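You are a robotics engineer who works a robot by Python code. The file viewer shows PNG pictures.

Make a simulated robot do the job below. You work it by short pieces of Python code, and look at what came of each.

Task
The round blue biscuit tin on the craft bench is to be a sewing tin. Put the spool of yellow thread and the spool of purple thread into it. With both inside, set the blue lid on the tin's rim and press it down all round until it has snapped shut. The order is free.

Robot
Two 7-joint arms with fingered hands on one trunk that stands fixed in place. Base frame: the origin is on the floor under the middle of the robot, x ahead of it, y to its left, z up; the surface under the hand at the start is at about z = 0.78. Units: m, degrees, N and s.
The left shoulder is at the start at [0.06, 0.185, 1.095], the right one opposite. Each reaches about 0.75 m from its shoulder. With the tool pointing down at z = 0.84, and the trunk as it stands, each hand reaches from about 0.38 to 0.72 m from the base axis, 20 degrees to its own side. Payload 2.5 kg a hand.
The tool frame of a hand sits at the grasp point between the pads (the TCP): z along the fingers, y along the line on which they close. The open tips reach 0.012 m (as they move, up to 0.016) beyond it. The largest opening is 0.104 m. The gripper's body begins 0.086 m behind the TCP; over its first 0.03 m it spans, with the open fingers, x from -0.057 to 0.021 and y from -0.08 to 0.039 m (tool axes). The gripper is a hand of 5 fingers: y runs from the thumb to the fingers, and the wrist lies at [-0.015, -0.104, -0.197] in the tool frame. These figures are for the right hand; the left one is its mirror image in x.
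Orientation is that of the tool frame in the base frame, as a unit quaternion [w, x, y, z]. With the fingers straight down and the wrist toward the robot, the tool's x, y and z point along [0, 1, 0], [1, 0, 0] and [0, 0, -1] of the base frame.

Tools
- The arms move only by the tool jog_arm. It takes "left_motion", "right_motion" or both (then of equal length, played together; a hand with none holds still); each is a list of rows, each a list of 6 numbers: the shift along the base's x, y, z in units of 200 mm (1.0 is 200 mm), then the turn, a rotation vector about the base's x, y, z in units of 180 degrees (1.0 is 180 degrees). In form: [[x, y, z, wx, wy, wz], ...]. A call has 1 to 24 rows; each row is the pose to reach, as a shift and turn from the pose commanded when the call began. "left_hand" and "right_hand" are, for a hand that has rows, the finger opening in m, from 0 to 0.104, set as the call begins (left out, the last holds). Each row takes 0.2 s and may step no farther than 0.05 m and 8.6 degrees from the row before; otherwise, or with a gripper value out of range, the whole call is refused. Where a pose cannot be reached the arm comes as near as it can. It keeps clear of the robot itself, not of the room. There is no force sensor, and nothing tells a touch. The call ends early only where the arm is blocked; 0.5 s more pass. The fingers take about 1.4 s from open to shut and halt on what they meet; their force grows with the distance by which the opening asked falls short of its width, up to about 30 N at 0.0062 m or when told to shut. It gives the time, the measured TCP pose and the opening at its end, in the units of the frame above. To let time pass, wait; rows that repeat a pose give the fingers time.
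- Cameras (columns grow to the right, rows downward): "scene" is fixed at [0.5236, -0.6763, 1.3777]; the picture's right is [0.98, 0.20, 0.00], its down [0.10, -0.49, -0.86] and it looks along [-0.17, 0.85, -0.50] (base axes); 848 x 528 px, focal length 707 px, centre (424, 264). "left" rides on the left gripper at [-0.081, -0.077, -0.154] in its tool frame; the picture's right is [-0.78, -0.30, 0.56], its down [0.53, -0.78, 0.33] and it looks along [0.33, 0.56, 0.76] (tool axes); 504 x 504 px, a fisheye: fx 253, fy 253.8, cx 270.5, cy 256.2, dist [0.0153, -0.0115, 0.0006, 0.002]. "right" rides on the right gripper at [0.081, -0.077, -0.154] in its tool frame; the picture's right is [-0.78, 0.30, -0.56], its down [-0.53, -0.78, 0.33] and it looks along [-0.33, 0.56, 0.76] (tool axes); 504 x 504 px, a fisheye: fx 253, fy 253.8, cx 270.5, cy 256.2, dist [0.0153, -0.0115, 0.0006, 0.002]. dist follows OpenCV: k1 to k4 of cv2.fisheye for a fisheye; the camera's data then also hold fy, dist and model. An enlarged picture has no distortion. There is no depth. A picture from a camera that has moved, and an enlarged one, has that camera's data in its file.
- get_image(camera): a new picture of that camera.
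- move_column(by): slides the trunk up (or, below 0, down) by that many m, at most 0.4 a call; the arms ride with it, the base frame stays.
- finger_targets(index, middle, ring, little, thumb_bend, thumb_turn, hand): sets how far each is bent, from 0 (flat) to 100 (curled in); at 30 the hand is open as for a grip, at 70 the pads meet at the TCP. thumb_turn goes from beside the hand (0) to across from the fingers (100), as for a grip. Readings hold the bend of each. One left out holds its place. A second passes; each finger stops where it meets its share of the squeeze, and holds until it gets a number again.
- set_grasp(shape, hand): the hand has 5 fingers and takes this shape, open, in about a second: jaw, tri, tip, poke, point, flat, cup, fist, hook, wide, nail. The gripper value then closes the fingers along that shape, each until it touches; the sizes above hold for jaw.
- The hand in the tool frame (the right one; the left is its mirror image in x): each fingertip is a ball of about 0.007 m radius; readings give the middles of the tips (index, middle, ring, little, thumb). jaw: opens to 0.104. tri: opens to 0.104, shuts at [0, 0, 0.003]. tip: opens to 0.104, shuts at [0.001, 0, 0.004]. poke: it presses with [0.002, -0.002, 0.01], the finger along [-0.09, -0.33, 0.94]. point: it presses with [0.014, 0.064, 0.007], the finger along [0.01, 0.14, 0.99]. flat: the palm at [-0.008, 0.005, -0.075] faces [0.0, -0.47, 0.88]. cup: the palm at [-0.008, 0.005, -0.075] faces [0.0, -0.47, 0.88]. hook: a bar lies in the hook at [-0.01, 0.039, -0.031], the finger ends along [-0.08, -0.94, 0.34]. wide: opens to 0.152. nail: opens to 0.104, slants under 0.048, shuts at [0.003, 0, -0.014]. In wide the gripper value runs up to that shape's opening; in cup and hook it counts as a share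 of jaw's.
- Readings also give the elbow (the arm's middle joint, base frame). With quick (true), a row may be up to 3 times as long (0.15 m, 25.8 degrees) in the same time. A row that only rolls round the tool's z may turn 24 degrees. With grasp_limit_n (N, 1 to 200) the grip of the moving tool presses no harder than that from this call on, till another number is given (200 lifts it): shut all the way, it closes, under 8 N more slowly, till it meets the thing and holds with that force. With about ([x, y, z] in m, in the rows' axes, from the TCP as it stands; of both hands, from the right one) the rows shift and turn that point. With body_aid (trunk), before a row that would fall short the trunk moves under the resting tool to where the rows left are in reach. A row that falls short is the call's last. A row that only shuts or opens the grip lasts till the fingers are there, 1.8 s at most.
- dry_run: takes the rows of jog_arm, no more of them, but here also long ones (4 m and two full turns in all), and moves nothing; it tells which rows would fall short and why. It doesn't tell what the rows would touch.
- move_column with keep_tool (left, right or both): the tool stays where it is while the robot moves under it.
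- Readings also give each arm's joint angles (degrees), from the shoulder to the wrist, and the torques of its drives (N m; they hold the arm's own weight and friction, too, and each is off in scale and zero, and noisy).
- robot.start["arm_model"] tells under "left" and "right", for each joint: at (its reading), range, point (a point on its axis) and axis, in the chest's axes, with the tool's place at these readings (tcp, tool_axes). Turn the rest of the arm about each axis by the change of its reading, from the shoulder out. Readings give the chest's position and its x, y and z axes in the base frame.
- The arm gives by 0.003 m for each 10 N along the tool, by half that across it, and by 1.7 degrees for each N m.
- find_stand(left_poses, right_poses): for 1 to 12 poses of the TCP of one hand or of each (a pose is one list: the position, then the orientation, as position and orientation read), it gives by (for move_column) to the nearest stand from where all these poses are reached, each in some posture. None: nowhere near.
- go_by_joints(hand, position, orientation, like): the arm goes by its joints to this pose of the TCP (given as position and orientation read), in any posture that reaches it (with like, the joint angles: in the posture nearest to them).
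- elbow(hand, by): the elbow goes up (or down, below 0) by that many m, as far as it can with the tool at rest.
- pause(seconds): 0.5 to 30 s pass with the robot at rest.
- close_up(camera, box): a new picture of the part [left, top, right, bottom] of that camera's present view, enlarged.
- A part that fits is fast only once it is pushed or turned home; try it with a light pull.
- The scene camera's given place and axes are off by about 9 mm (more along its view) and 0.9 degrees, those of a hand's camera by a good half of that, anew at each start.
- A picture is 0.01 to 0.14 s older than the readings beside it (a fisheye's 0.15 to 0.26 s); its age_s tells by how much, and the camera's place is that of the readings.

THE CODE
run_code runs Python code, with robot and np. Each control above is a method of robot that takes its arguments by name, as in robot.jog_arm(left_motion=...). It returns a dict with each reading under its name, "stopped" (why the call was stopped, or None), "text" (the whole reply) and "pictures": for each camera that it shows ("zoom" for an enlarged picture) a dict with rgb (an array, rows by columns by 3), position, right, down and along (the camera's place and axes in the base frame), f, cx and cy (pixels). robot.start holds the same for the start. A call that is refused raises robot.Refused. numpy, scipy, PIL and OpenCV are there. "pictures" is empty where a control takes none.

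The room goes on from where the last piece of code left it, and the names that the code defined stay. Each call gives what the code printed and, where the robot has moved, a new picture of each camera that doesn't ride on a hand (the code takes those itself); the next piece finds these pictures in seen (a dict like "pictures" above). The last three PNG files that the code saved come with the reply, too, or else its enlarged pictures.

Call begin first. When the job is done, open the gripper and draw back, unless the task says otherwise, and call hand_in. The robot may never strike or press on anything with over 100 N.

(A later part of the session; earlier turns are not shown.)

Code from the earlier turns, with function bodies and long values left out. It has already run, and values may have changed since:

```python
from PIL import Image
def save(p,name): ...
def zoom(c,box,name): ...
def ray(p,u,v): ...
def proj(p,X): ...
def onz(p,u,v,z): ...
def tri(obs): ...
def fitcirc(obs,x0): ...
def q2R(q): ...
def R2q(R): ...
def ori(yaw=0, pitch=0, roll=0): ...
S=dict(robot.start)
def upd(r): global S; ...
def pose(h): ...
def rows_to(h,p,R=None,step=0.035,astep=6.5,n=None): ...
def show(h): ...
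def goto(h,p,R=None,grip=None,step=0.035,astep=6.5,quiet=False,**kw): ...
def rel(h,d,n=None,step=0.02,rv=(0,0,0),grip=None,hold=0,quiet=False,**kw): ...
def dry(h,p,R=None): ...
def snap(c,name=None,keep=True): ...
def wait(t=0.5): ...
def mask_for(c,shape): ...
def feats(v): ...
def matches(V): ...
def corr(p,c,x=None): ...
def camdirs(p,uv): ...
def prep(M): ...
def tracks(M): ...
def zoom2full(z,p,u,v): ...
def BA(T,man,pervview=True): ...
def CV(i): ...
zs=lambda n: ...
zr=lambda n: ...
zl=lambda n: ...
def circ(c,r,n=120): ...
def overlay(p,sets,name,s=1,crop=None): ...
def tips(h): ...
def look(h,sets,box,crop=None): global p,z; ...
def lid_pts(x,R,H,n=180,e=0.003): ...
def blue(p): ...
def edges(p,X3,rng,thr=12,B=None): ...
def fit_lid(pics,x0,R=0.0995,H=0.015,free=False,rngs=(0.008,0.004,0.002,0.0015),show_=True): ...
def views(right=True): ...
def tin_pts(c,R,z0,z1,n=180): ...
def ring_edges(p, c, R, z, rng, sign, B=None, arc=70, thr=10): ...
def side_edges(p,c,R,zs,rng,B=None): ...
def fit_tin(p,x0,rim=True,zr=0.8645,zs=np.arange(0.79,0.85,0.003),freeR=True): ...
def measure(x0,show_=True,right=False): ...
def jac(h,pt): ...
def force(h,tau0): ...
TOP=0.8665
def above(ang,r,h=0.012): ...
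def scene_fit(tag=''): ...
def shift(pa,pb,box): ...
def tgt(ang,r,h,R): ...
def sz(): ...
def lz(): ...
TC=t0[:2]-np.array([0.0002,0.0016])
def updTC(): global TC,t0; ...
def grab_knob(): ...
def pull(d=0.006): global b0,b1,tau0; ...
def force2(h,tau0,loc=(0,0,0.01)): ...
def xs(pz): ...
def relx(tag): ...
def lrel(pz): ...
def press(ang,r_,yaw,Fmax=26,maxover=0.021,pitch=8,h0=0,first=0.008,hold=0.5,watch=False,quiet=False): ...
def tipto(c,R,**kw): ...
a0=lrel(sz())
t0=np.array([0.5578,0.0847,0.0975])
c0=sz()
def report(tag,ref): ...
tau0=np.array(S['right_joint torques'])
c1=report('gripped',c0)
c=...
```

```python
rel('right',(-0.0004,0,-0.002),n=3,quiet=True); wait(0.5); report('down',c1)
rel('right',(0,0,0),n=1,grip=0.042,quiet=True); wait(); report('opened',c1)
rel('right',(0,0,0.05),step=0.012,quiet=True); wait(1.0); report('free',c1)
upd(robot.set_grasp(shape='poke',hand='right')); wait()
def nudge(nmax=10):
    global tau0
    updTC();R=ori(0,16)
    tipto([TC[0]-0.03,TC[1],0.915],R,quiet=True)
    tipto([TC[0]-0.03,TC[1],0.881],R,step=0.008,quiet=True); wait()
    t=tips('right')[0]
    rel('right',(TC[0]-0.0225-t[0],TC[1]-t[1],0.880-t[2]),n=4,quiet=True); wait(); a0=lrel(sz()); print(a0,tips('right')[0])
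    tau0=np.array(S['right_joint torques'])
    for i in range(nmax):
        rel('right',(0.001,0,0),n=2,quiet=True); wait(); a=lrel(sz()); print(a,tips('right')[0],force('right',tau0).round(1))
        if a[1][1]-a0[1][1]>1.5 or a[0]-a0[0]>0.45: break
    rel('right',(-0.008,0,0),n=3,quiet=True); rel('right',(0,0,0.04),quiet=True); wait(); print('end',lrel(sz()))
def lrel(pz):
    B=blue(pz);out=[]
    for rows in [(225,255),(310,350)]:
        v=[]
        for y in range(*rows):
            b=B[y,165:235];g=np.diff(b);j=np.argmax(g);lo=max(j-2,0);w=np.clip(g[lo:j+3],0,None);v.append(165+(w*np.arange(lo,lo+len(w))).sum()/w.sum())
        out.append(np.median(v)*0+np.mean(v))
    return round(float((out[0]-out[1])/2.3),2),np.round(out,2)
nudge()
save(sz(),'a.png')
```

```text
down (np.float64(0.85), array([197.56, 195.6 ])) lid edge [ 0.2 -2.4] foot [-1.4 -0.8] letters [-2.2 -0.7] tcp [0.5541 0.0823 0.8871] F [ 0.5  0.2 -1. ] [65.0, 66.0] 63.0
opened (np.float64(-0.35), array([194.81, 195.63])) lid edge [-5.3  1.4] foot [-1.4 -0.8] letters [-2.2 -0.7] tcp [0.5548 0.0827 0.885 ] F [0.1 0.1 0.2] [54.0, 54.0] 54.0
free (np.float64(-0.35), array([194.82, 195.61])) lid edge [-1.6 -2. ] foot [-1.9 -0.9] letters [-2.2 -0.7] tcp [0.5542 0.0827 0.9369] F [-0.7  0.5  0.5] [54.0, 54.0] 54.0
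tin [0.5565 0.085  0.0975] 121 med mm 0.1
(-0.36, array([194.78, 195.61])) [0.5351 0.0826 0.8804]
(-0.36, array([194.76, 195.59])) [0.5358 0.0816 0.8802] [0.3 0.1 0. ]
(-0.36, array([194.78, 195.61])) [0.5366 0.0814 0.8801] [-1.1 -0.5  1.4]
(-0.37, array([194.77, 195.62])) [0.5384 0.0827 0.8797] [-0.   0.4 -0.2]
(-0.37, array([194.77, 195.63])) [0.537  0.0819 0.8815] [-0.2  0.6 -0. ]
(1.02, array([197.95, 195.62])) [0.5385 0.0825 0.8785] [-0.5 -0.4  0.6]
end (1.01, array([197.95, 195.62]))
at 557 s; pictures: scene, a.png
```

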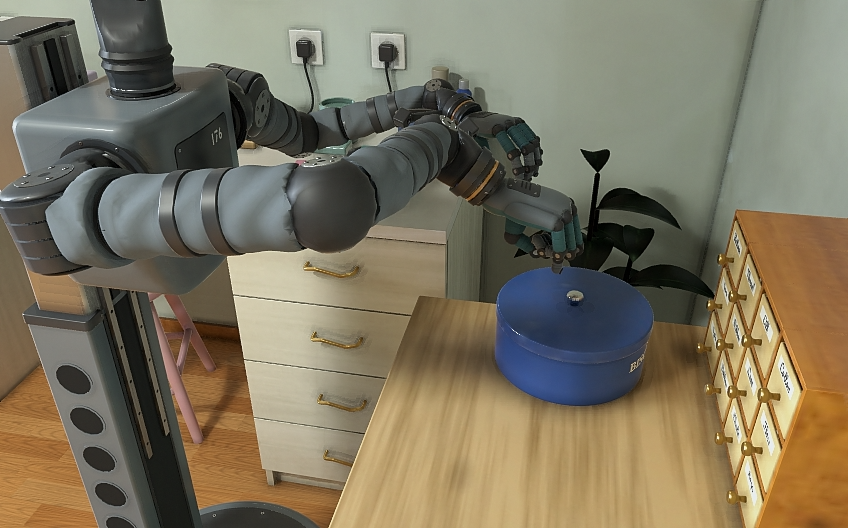

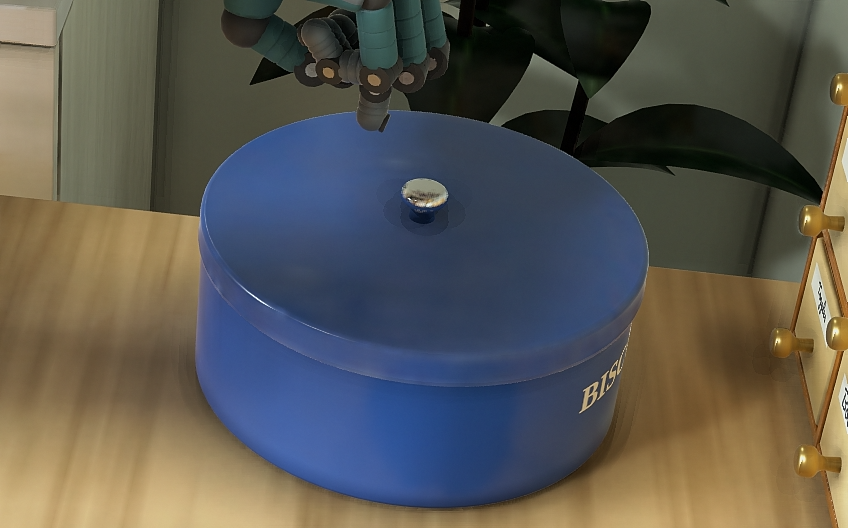

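```python
def nudge(sg=1,nmax=12):
    global tau0
    updTC();R=ori(0,16 if sg>0 else 0)
    tipto([TC[0]-sg*0.03,TC[1],0.915],R,quiet=True)
    tipto([TC[0]-sg*0.03,TC[1],0.881],R,step=0.008,quiet=True); wait()
    t=tips('right')[0]
    rel('right',(TC[0]-sg*0.021-t[0],TC[1]-t[1],0.8795-t[2]),n=4,quiet=True); wait(); a0=lrel(sz()); print('nudge',sg,a0,tips('right')[0])
    tau0=np.array(S['right_joint torques'])
    for i in range(nmax):
        rel('right',(sg*0.001,0,0),n=2,quiet=True); wait(); a=lrel(sz()); print('  ',a,tips('right')[0],force('right',tau0).round(1))
        if abs(a[1][1]-a0[1][1])>1.5 or abs(a[0]-a0[0])>0.4: break
    rel('right',(-sg*0.008,0,0),n=3,quiet=True); rel('right',(0,0,0.04),quiet=True); wait(); print('end',lrel(sz()))
updTC(); press(-90,0.035,0,Fmax=7,maxover=0.006,pitch=7,first=0.003,watch=True)
nudge(-1)
save(sz(),'a.png')
```

```text
tin [0.5565 0.085  0.0975] 121 med mm 0.1
 ang -90 over mm 3.0 F [-2.4 -4.2 10.8] tip [0.5553 0.0483 0.8748] bend 71.0 None (1.0, array([197.9 , 195.61]))
 after (1.23, array([198.56, 195.74]))
tin [0.5565 0.0851 0.0975] 121 med mm 0.1
nudge -1 (1.24, array([198.61, 195.76])) [0.5786 0.0836 0.88  ]
   (1.25, array([198.64, 195.76])) [0.5779 0.085  0.8787] [ 0.6  1.3 -0.8]
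   (1.24, array([198.6 , 195.75])) [0.575  0.0839 0.8793] [ 0.5  0.5 -0.7]
   (1.24, array([198.61, 195.75])) [0.5761 0.0828 0.8797] [ 0.3  0.5 -0.6]
   (1.22, array([198.61, 195.8 ])) [0.5748 0.0839 0.8802] [ 0.6  1.1 -1.1]
   (1.24, array([198.6 , 195.75])) [0.574  0.0829 0.8788] [-0.2  0.  -0.2]
   (1.24, array([198.6 , 195.75])) [0.574  0.0835 0.8787] [ 0.5  0.3 -1. ]
   (1.06, array([193.68, 191.23])) [0.571  0.0847 0.8781] [ 3.1  1.4 -1.9]
end (1.09, array([193.7, 191.2]))
at 578 s; pictures: scene, a.png
```

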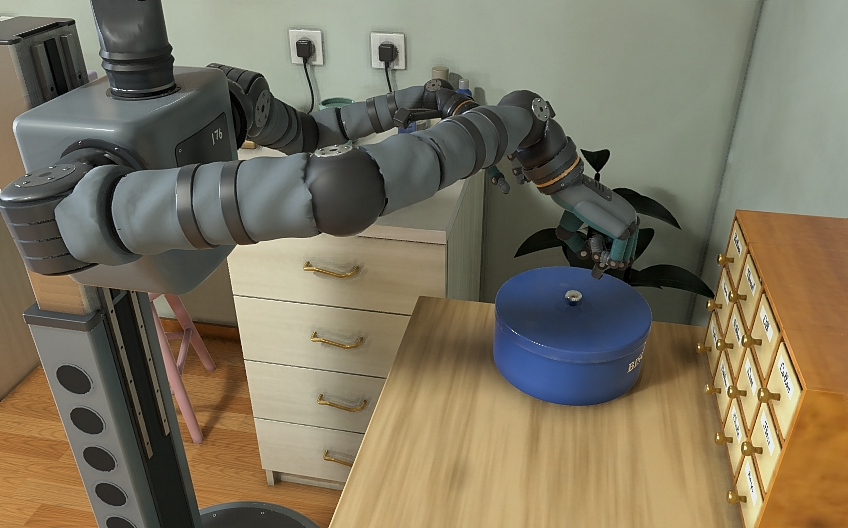

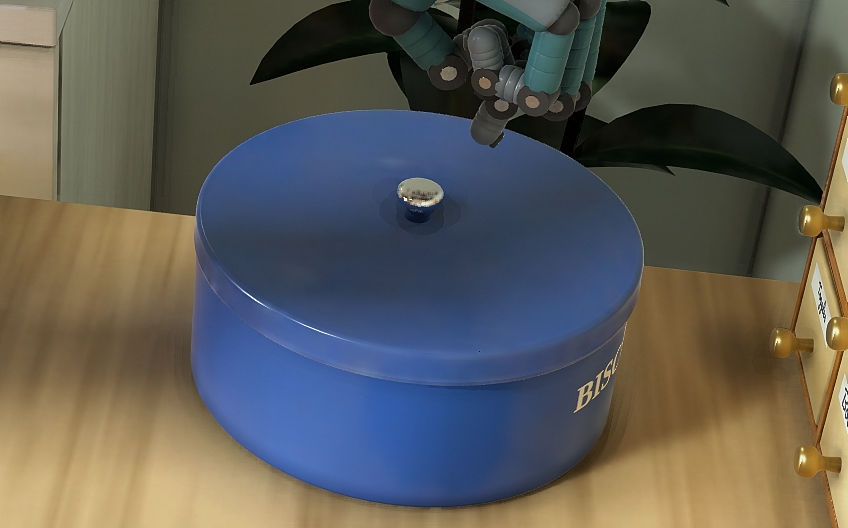

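```python
updTC(); print(S['left_elbow'],S['chest position'])
RR_=ori(28,7);RL_=ori(-28,7)
def tgt2(h,ang,r,hh,R):
    a=np.radians(ang);c=np.array([TC[0]+r*np.cos(a),TC[1]+r*np.sin(a),TOP+0.007+hh])
    return c-R.apply([0.002 if h=='right' else -0.002,0.0,0.003])
dry('right',tgt2('right',-90,0.066,-0.02,RR_),RR_)
goto('right',tgt2('right',-90,0.066,0.05,RR_),RR_,step=0.02)
upd(robot.set_grasp(shape='poke',hand='left'))
dry('left',(0.52,0.25,0.96),ori(-30,15))
goto('left',(0.52,0.25,0.96),ori(-30,15),step=0.025); print(S['left_elbow'])
dry('left',tgt2('left',90,0.066,-0.02,RL_),RL_)
```

```text
tin [0.5543 0.085  0.0975] 121 med mm 0.12
[0.0545, 0.422, 0.9395] [0.0044, 0.0035, 1.0748]
every row is in reach
right fingertips at the last pose, as now bent (base frame): [[0.554, 0.018, 0.855], [0.551, 0.003, 0.904], [0.555, -0.013, 0.912], [0.558, -0.025, 0.918], [0.545, 0.017, 0.898]]
right t 579.8 p [0.5528 0.0166 0.9278] yaw/pitch/roll [28.   6.9 -0.1] gap 0.0 stopped None q [95.4, 24.3, -90.2, 87.8, -113.9, 57.5, -136.4] chestz 1.0761
every row is in reach
left fingertips at the last pose, as now bent (base frame): [[0.526, 0.245, 0.957], [0.512, 0.264, 1.003], [0.515, 0.281, 1.008], [0.519, 0.295, 1.013], [0.506, 0.246, 0.999]]
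left t 582.9 p [0.5194 0.2494 0.9604] yaw/pitch/roll [-30.1  14.6  -0. ] gap 0.0003 stopped None q [52.1, 61.2, -28.2, 100.1, 79.4, -67.4, -4.3] chestz 1.0782
[0.1775, 0.4178, 1.0058]
every row is in reach
left fingertips at the last pose, as now bent (base frame): [[0.555, 0.149, 0.853], [0.551, 0.164, 0.903], [0.555, 0.18, 0.91], [0.558, 0.192, 0.917], [0.545, 0.15, 0.897]]
at 583 s; pictures: scene, 948_zoom.png
```

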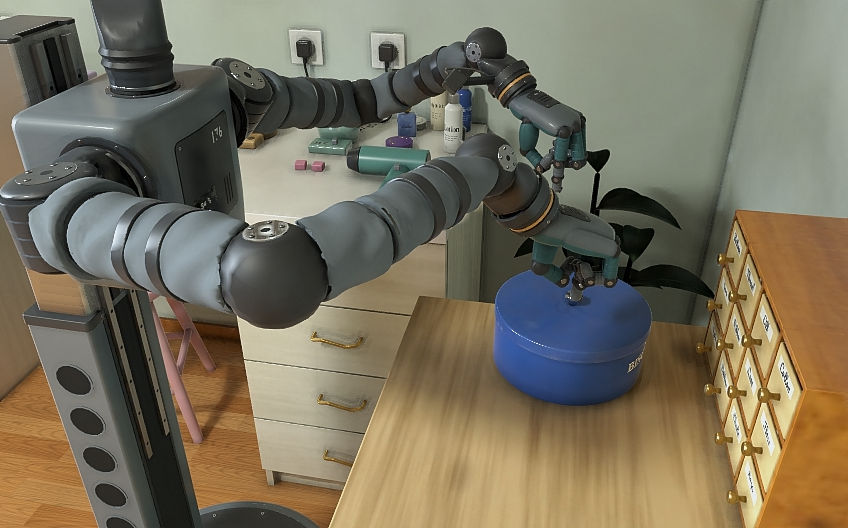

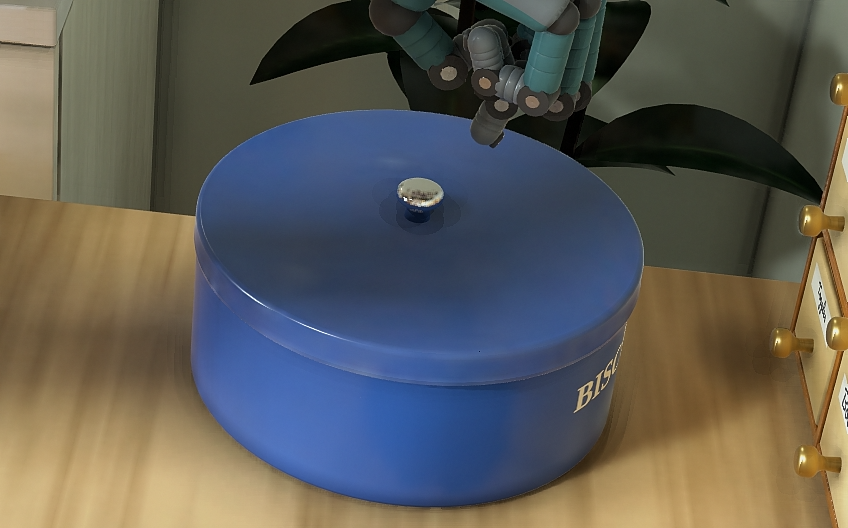

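```python
def both(dr,dl,n=2):
    rows=lambda d:[[float(x) for x in np.r_[np.array(d)*i/n/0.2,0,0,0]] for i in range(1,n+1)]
    return upd(robot.jog_arm(right_motion=rows(dr),left_motion=rows(dl)))
def forceh(h,tau):
    p_,R_=pose(h);J=jac(h,p_+R_.apply([0,-0.002,0.01]))
    return np.linalg.lstsq(J,tau-np.array(S[h+'_joint torques']),rcond=None)[0]
goto('left',tgt2('left',90,0.066,0.04,RL_),RL_,step=0.02)
goto('left',tgt2('left',90,0.066,0.005,RL_),RL_,step=0.01)
goto('right',tgt2('right',-90,0.066,0.005,RR_),RR_,step=0.01); wait()
print(tips('left')[0],tips('right')[0])
tr=np.array(S['right_joint torques']);tl=np.array(S['left_joint torques'])
gr=tips('right')[0][2]-TOP-0.007;gl=tips('left')[0][2]-TOP-0.007
q0=sz()
Dr=np.array([0,0,-gr-0.004]);Dl=np.array([0,0,-gl-0.004]);r=both(Dr,Dl,4);over=0.004
while True:
    Fr=forceh('right',tr);Fl=forceh('left',tl)
    print(round(over*1000),Fr.round(1),Fl.round(1),tips('right')[0],tips('left')[0],S['right_bend'][0],S['left_bend'][0],r['stopped'])
    if r['stopped'] or Fr[2]+Fl[2]>62 or over>=0.0245 or max(np.hypot(*Fr[:2]),np.hypot(*Fl[:2]))>11: break
    sr=np.r_[np.clip(Fr[:2]*0.00012,-0.0007,0.0007),-0.003];sl=np.r_[np.clip(Fl[:2]*0.00012,-0.0007,0.0007),-0.003]
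    r=both(sr,sl);Dr+=sr;Dl+=sl;over+=0.003
wait(1.0); q1=sz(); save(q1,'a.png'); save(robot.get_image(camera='scene')['pictures']['scene'],'b.png')
if not r['stopped']: both(-Dr,-Dl,8)
both([0,0,0.04],[0,0,0.04],3); wait()
q2=sz();print(lrel(q0),lrel(q1),lrel(q2))
for nm,(pa,pb) in dict(load=(q0,q1),after=(q0,q2)).items():
    print(nm,'left edge',shift(pa,pb,(190,150,290,240)),'foot',shift(pa,pb,(180,380,600,522)),'letters',shift(pa,pb,(570,365,612,415)))
```

```text
left t 584.6 p [0.5539 0.1528 0.9167] yaw/pitch/roll [-28.    7.5   0.3] gap 0.0003 stopped None q [60.7, 41.3, -41.6, 95.1, 59.8, -74.0, 10.0] chestz 1.0782
left t 585.8 p [0.5569 0.1496 0.881 ] yaw/pitch/roll [-27.9   7.   -0.2] gap 0.0003 stopped None q [56.4, 40.9, -42.6, 93.8, 57.9, -69.6, 9.0] chestz 1.0782
right t 587.1 p [0.5567 0.0144 0.882 ] yaw/pitch/roll [27.9  7.  -0.1] gap 0.0 stopped None q [90.4, 24.3, -92.8, 87.8, -120.2, 53.2, -133.4] chestz 1.0782
[0.556  0.1479 0.8782] [0.556  0.0171 0.8795]
4 [-0.6 -2.3  9.3] [0.  0.6 8.1] [0.5547 0.0168 0.8749] [0.5555 0.1467 0.875 ] 71.0 71.0 None
7 [-2.  -3.2 13.1] [-0.1  1.1 13.2] [0.5554 0.0161 0.8758] [0.5541 0.1482 0.8752] 71.0 71.0 None
10 [-0.8 -0.5 16.1] [-2.6  1.4 16.7] [0.5554 0.016  0.8757] [0.5544 0.1482 0.8749] 71.0 71.0 None
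13 [-0.9 -0.7 19.2] [ 1.8  1.4 20. ] [0.5567 0.0179 0.8756] [0.5545 0.148  0.8751] 71.0 71.0 None
16 [ 0.5 -1.4 22.3] [-0.   2.3 22.8] [0.5572 0.0184 0.8753] [0.5556 0.1473 0.8746] 71.0 72.0 None
19 [-0.1 -1.6 26. ] [ 1.2  1.  25.7] [0.5543 0.0176 0.8758] [0.5579 0.146  0.8745] 71.0 71.0 None
22 [ 0.7 -1.3 30.6] [ 3.7  1.2 28.6] [0.5553 0.0186 0.8752] [0.5549 0.1469 0.876 ] 71.0 72.0 None
25 [-1.5 -3.7 35.5] [-0.9  2.4 33.1] [0.5575 0.0177 0.8765] [0.5543 0.1475 0.874 ] 72.0 71.0 None
(1.15, array([193.65, 191.01])) (1.17, array([193.53, 190.83])) (1.16, array([193.57, 190.9 ]))
load left edge [-0.4255  0.6585] foot [-0.2134  0.2386] letters [-0.2802  0.2807]
after left edge [-0.1422  0.0589] foot [-0.2494  0.0921] letters [-0.1609  0.0205]
at 601 s; pictures: scene, a.png, b.png
```

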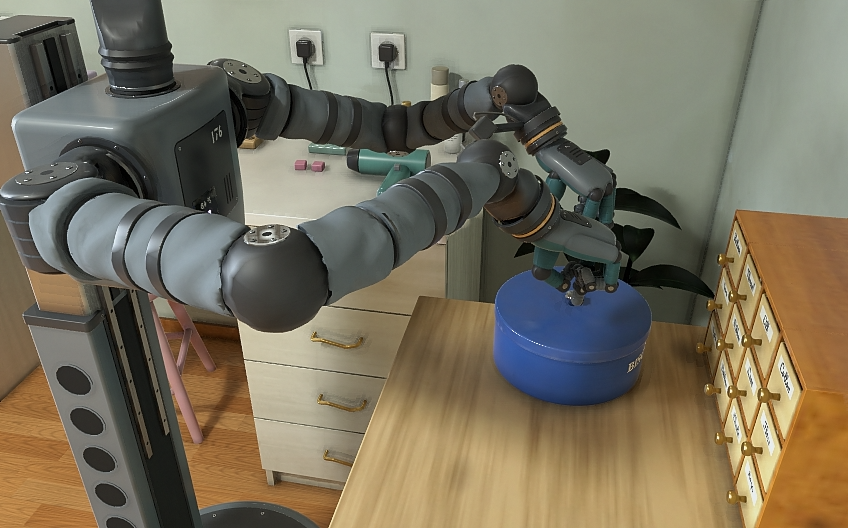

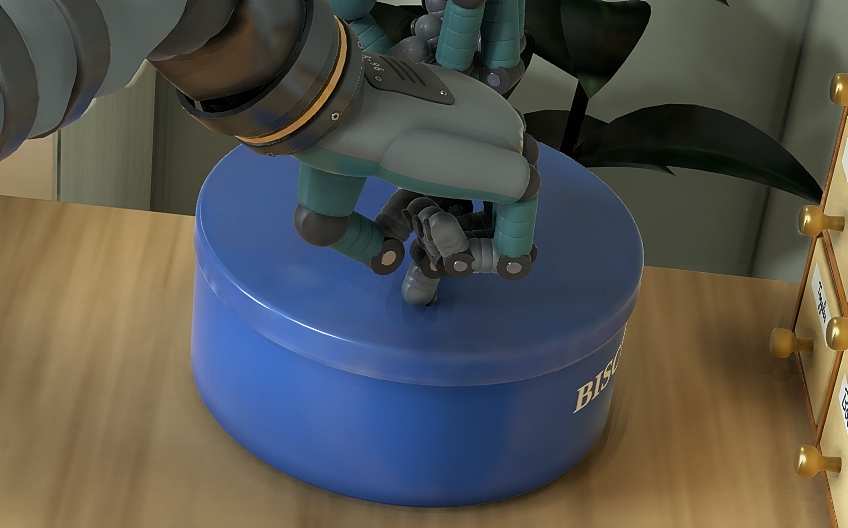

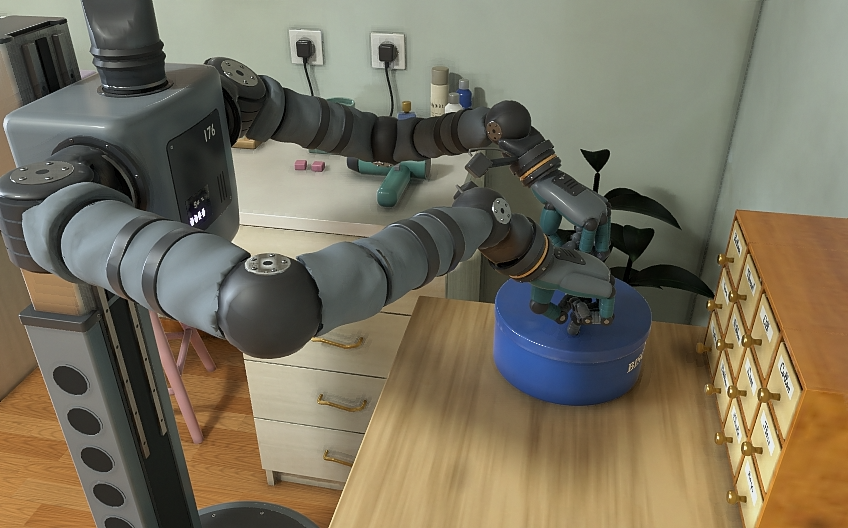

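```python
goto('left',(0.52,0.25,0.96),ori(-30,15),step=0.025)
goto('left',(0.45,0.34,0.94),ori(-40,36),step=0.025); print(S['left_elbow'])
updTC()
goto('right',(TC[0],TC[1]+0.0003,0.935),ori(0),step=0.02,quiet=True)
upd(robot.set_grasp(shape='tri',hand='right'))
rel('right',(0,0,0),n=1,grip=0.040,quiet=True)
goto('right',(TC[0],TC[1]+0.0003,0.897),ori(0),step=0.012,quiet=True); wait()
goto('right',(TC[0],TC[1]+0.0003,0.8825),ori(0),step=0.004,quiet=True); wait(); show('right')
c0=sz();print('before grip',lrel(c0))
tau0=np.array(S['right_joint torques'])
rel('right',(0,0,0),n=1,grip=0.0,grasp_limit_n=9,quiet=True); wait(1.5)
c1=report('gripped',c0)
for i in range(7):
    rel('right',(0,0,0.001),n=2,quiet=True); wait(0.5); c=report('up %d'%(i+1),c1)
Image.fromarray(np.vstack([c1['rgb'][80:,150:700],c['rgb'][80:,150:700]])).save('a.png'); save(lz(),'b.png')
```

```text
left t 602.0 p [0.5191 0.2506 0.9589] yaw/pitch/roll [-30.1  14.6  -0. ] gap 0.0003 stopped None q [50.9, 60.2, -26.5, 100.1, 78.5, -68.2, -4.5] chestz 1.0785
left t 603.8 p [0.4531 0.3387 0.9404] yaw/pitch/roll [-39.7  36.3   0.1] gap 0.0003 stopped None q [-12.0, 67.4, 26.8, 95.7, 124.8, -53.9, -56.9] chestz 1.076
[0.0561, 0.4388, 0.9794]
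tin [0.5543 0.085  0.0975] 121 med mm 0.1
right t 612.2 p [0.5546 0.0843 0.8822] yaw/pitch/roll [0.2 0.2 0.2] gap 0.0395 stopped None q [94.1, -0.6, -95.4, 67.4, -119.8, 73.5, -106.0] chestz 1.0765
before grip (1.09, array([193.61, 191.11]))
gripped (1.39, array([194.37, 191.17])) lid edge [ 0.8 -3.3] foot [-0. -0.] letters [0. 0.] tcp [0.5536 0.0843 0.8822] F [-1.   0.2 -0.5] [65.0, 67.0] 63.0
up 1 (1.33, array([194.81, 191.75])) lid edge [ 0.2 -1. ] foot [ 0.2 -0.2] letters [ 0.6 -0.2] tcp [0.5538 0.0835 0.8844] F [ 0.4  0.5 -2. ] [65.0, 67.0] 63.0
up 2 (1.44, array([195.08, 191.78])) lid edge [ 0.6 -4.4] foot [ 0.3 -0.2] letters [ 0.6 -0.2] tcp [0.5547 0.0837 0.8844] F [-1.3 -1.6 -0.4] [65.0, 67.0] 64.0
up 3 (1.29, array([194.66, 191.69])) lid edge [-0.1 -6.2] foot [ 0.2 -0.2] letters [ 0.6 -0.2] tcp [0.5528 0.0835 0.8863] F [-0.8 -1.2 -0.7] [65.0, 67.0] 64.0
up 4 (1.53, array([195.27, 191.75])) lid edge [ 1.2 -8. ] foot [ 0.2 -0.2] letters [ 0.6 -0.2] tcp [0.554  0.084  0.8866] F [-1.3 -1.2 -1.1] [65.0, 67.0] 64.0
up 5 (1.72, array([196.17, 192.23])) lid edge [ 0.  -9.3] foot [ 0.6 -0.5] letters [ 1.2 -0.5] tcp [0.5546 0.0835 0.8894] F [-1.3 -1.3 -0.6] [66.0, 67.0] 64.0
up 6 (1.86, array([196.61, 192.33])) lid edge [-0.2 -9.4] foot [ 0.7 -0.5] letters [ 1.4 -0.6] tcp [0.5548 0.0831 0.8888] F [-1.9 -1.3 -0.8] [66.0, 67.0] 64.0
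up 7 (1.87, array([197.91, 193.62])) lid edge [  2.9 -15. ] foot [ 1.7 -1.4] letters [ 2.4 -1.3] tcp [0.5546 0.0848 0.8904] F [-2.  -2.  -0.9] [66.0, 67.0] 64.0
at 625 s; pictures: scene, a.png, b.png
```

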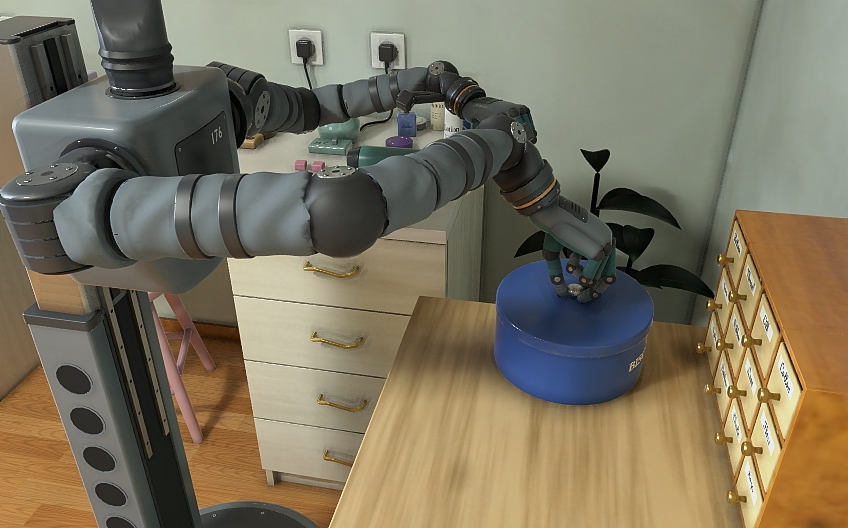

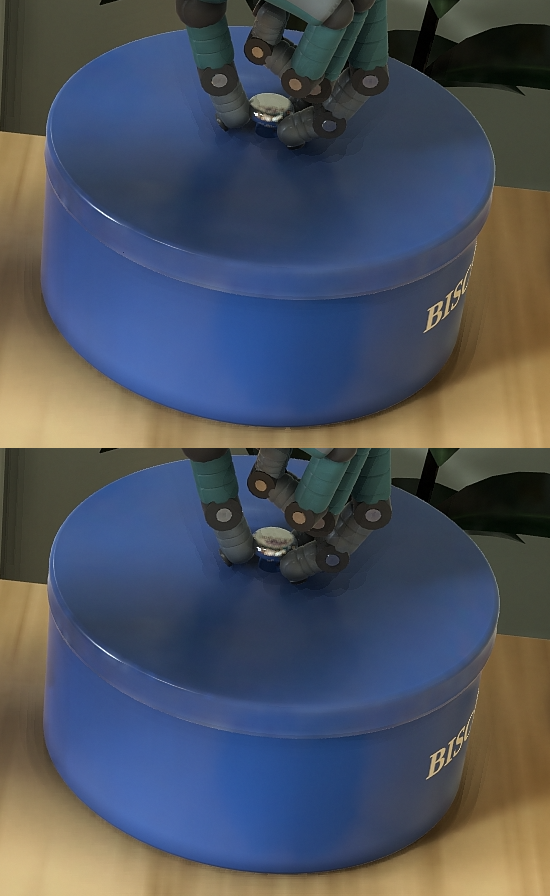

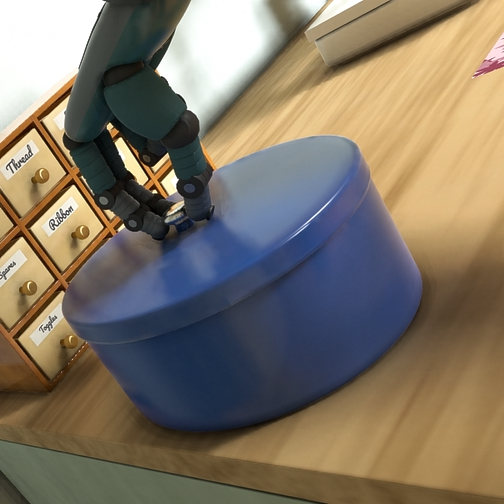

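```python
def rep2(tag,ref):
    c=sz();s3=shift(ref,c,(572,365,612,420));s2=shift(ref,c,(330,480,560,522))
    print(tag,'foot',s2.round(1),'letters',s3.round(1),'tcp',pose('right')[0],'F',force2('right',tau0).round(1),S['right_joint torques'][0]);return c
rel('right',(-0.001,0,0),n=1,quiet=True)
for i in range(8):
    rel('right',(0,0,0.0015),n=2,quiet=True); wait(0.5); c=rep2('up',c1)
rel('right',(0,0,0.025),step=0.005); wait()
save(sz(),'a.png'); save(lz(),'b.png')
```

```text
up foot [ 1.8 -1.4] letters [ 2.4 -1.3] tcp [0.5524 0.0817 0.8911] F [-0.8 -0.5 -0.2] 13.11
up foot [ 1.7 -1.4] letters [ 2.4 -1.3] tcp [0.5535 0.0828 0.8932] F [-0.  -0.4 -0.6] 13.04
up foot [ 1.7 -1.4] letters [ 2.4 -1.3] tcp [0.553  0.0825 0.8941] F [-0.9 -0.1 -0.5] 13.1
up foot [ 1.7 -1.4] letters [ 2.4 -1.3] tcp [0.5536 0.0829 0.8967] F [-0.1  0.1 -0.9] 13.28
up foot [ 1.7 -1.4] letters [ 2.4 -1.3] tcp [0.5545 0.0835 0.8974] F [-0.5  0.2 -0.8] 13.31
up foot [ 1.6 -1.4] letters [ 2.4 -1.3] tcp [0.5552 0.0832 0.8979] F [-0.1 -0.2 -0.7] 13.24
up foot [ 1.5 -1.4] letters [ 2.4 -1.2] tcp [0.5535 0.0843 0.9009] F [-0.3  0.1 -0. ] 12.76
up foot [ 1.6 -1.5] letters [ 2.4 -1.3] tcp [0.5529 0.0847 0.9016] F [-0.3 -0.  -0.3] 13.08
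right t 637.1 p [0.5534 0.0844 0.9276] yaw/pitch/roll [0.2 0.2 0.2] gap 0.0135 stopped None q [98.8, -0.9, -92.4, 66.2, -115.8, 76.9, -109.3] chestz 1.0765
at 638 s; pictures: scene, a.png, b.png
```

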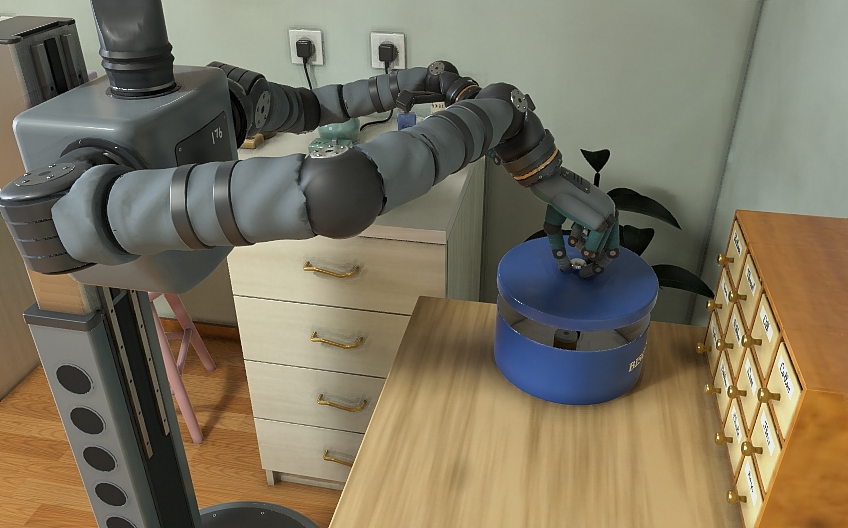

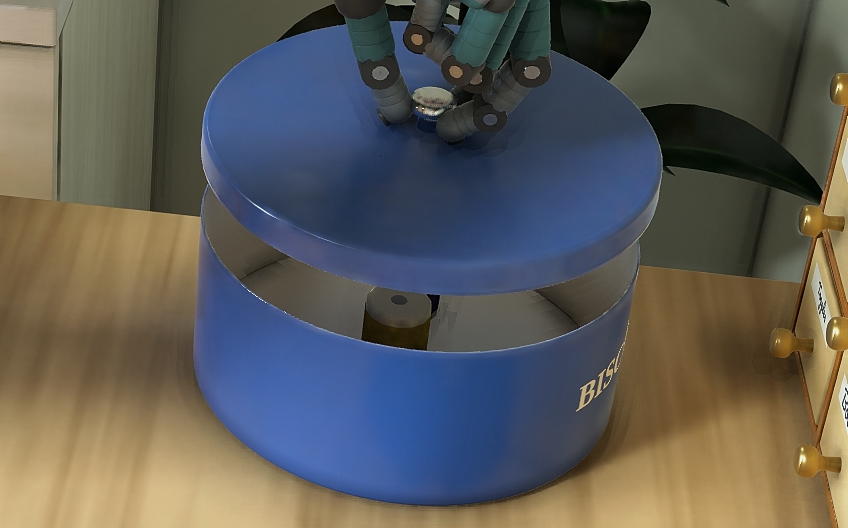

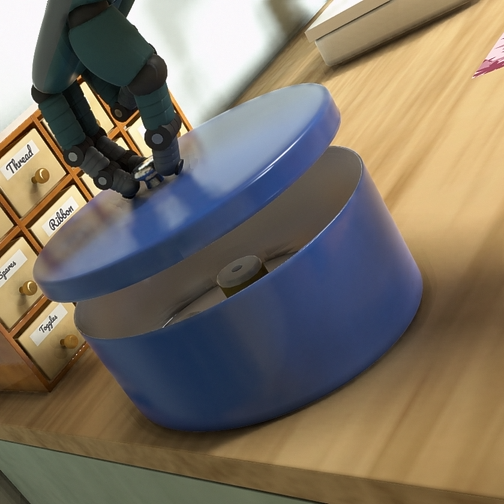

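```python
updTC()
pp=pose('right')[0]
def measure(x0,show_=True,rngs=(0.004,0.002,0.0015)):
    pics=views(False)
    for k in (0,1):
        t=fit_tin(pics[k],t0,rim=False,zs=np.arange(0.79,0.84,0.002))
        pics[k]['position']=pics[k]['position']+np.r_[TC-t[:2],0]
    x=fit_lid(pics,x0,rngs=rngs,show_=show_)
    print('offset mm',(x[:2]-TC)*1000,'bottom above rim mm',(x[2]-0.8645)*1000)
    return x,pics
xl,pics=measure(np.r_[TC,pp[2]-0.0306,0,0.02],rngs=(0.008,0.004,0.002,0.0015),show_=False)
rel('right',(TC[0]-xl[0],TC[1]-xl[1],0.872-xl[2]),step=0.005,rv=(-np.degrees(xl[3]),-np.degrees(xl[4]),0),about=[0,0,-0.03]); wait(1.0)
xl,pics=measure(np.r_[TC,0.872,0,0])
```

```text
tin [0.5553 0.0861 0.0974] 121 med mm 0.12
tin [0.5554 0.0861 0.0975] 121 med mm 0.12
tin [0.5535 0.0868 0.0973] 121 med mm 0.12
lid bottom centre [0.5552 0.0861 0.8963] tilt deg (about x,y) [ 1.2174 -0.4091] R,H [0.0995 0.015 ] n [153, 170] med mm [0.23, 0.23]
offset mm [0.0998 1.5912] bottom above rim mm 31.836772252062495
right t 639.1 p [0.5521 0.0815 0.903 ] yaw/pitch/roll [ 0.2 -0.2 -1.1] gap 0.0136 stopped None q [96.6, -1.1, -94.5, 66.4, -117.3, 75.9, -108.3] chestz 1.0765
tin [0.5554 0.0861 0.0975] 121 med mm 0.12
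tin [0.5535 0.0868 0.0973] 121 med mm 0.12
lid bottom centre [0.555  0.0819 0.872 ] tilt deg (about x,y) [ 0.2522 -0.0769] R,H [0.0995 0.015 ] n [152, 164] med mm [0.21, 0.22]
offset mm [-0.0963 -2.5739] bottom above rim mm 7.466288860466408
at 640 s; pictures: scene, a.png, b.png
```

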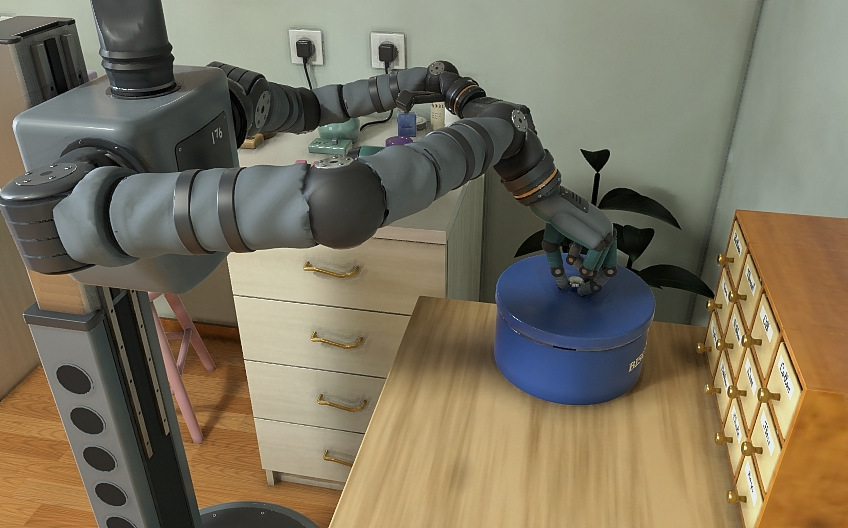

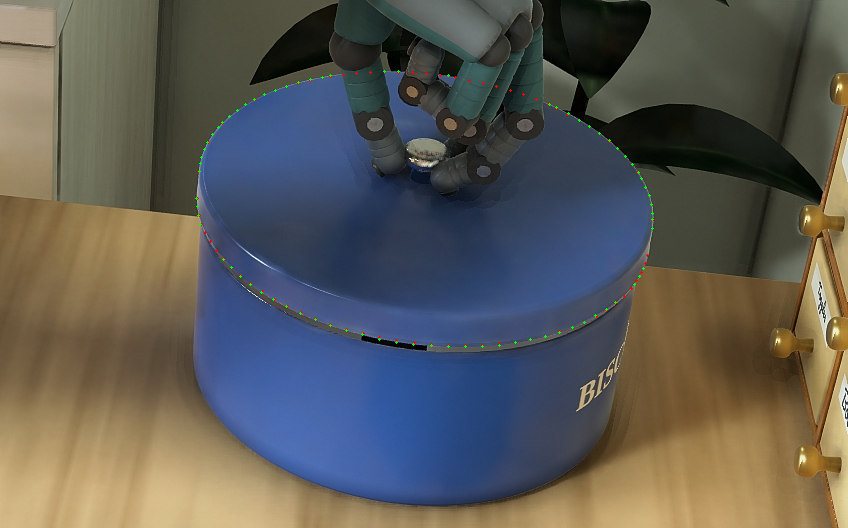

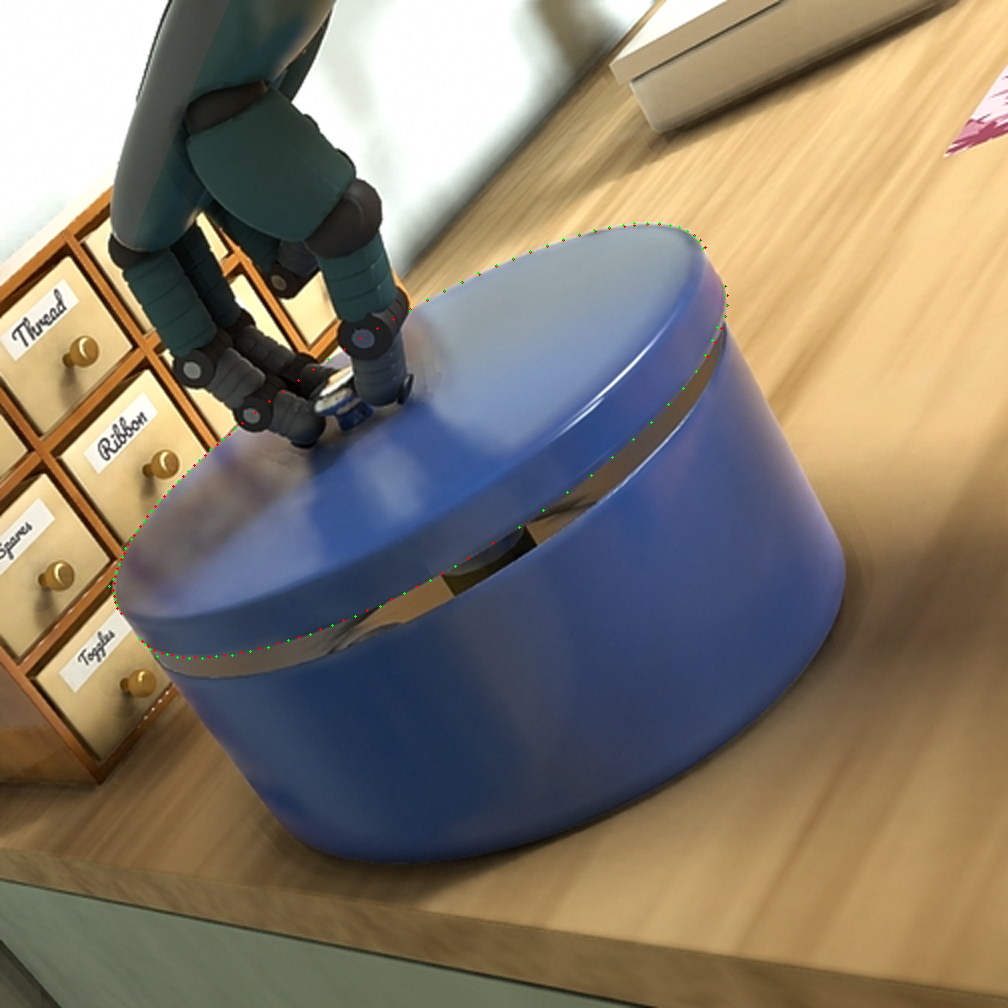

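```python
rel('right',(0,0.0022,-0.004),n=4); wait(1.0)
xl,pics=measure(np.r_[TC,0.868,0,0])
```

```text
right t 641.3 p [0.5544 0.0839 0.8999] yaw/pitch/roll [ 0.2 -0.2 -1.1] gap 0.0136 stopped None q [96.2, -1.8, -94.8, 65.4, -117.5, 75.4, -108.4] chestz 1.0765
tin [0.5554 0.0861 0.0975] 121 med mm 0.12
tin [0.5535 0.0868 0.0973] 121 med mm 0.12
lid bottom centre [0.5548 0.0846 0.868 ] tilt deg (about x,y) [ 0.513  -0.2303] R,H [0.0995 0.015 ] n [99, 153] med mm [0.11, 0.16]
offset mm [-0.3133  0.0794] bottom above rim mm 3.4705541505483106
at 642 s; pictures: scene, a.png, b.png
```

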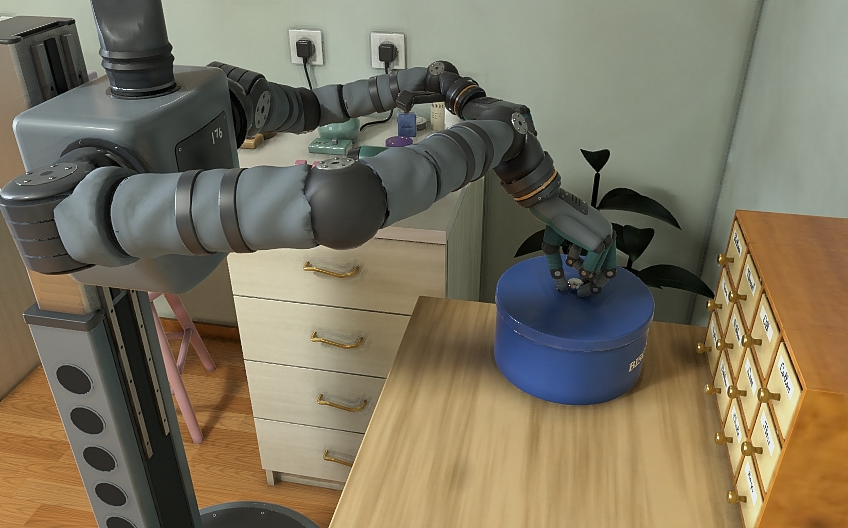

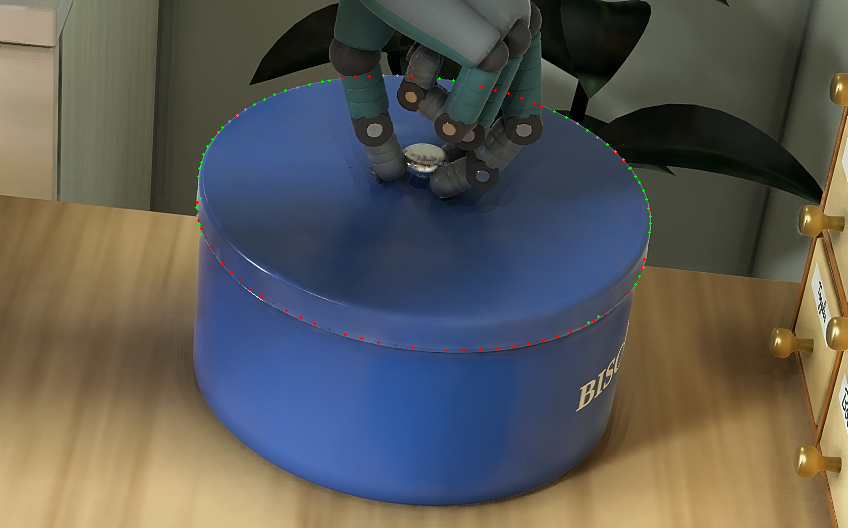

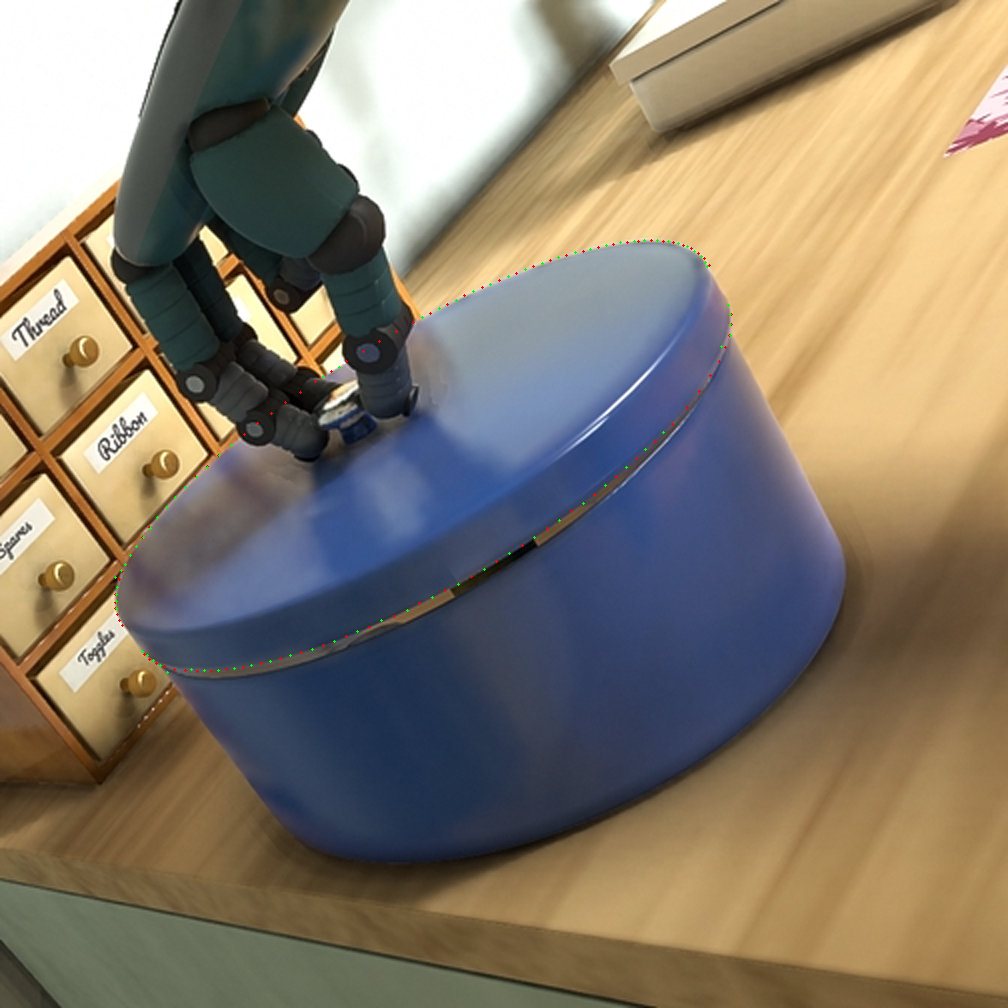

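```python
tau0=np.array(S['right_joint torques']);c1=sz()
rel('right',(0.0002,0,-0.007),n=7,quiet=True); wait(0.6); rep2('down',c1)
xl,pics=measure(np.r_[TC,0.861,0,0],show_=False)
if abs(xl[3])<0.035 and abs(xl[4])<0.035 and xl[2]<0.8635:
    rel('right',((TC[0]-xl[0])*.7,(TC[1]-xl[1])*.7,0.8518-xl[2]),n=8,quiet=True); wait(0.6); rep2('down',c1)
    xl,pics=measure(np.r_[TC,0.852,0,0]); print(lrel(sz()))
```

```text
down foot [0. 0.] letters [ 0. -0.] tcp [0.5543 0.0846 0.8891] F [ 0.5 -0.1 -0.5] 13.42
tin [0.5554 0.0861 0.0975] 121 med mm 0.11
tin [0.5535 0.0868 0.0973] 121 med mm 0.12
lid bottom centre [0.5554 0.0849 0.8609] tilt deg (about x,y) [0.2622 0.1701] R,H [0.0995 0.015 ] n [99, 106] med mm [0.1, 0.16]
offset mm [0.2245 0.4426] bottom above rim mm -3.619432909886977
down foot [0.1 0. ] letters [0. 0.] tcp [0.5529 0.0843 0.8822] F [-0.4  0.1 -0.3] 13.35
tin [0.5554 0.0861 0.0975] 121 med mm 0.12
tin [0.5535 0.0868 0.0973] 121 med mm 0.13
lid bottom centre [0.5556 0.0842 0.8526] tilt deg (about x,y) [-0.6796 -0.139 ] R,H [0.0995 0.015 ] n [102, 113] med mm [0.06, 0.17]
offset mm [ 0.4096 -0.3138] bottom above rim mm -11.89693601176456
(1.16, array([196.27, 193.59]))
at 647 s; pictures: scene, a.png, b.png
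```

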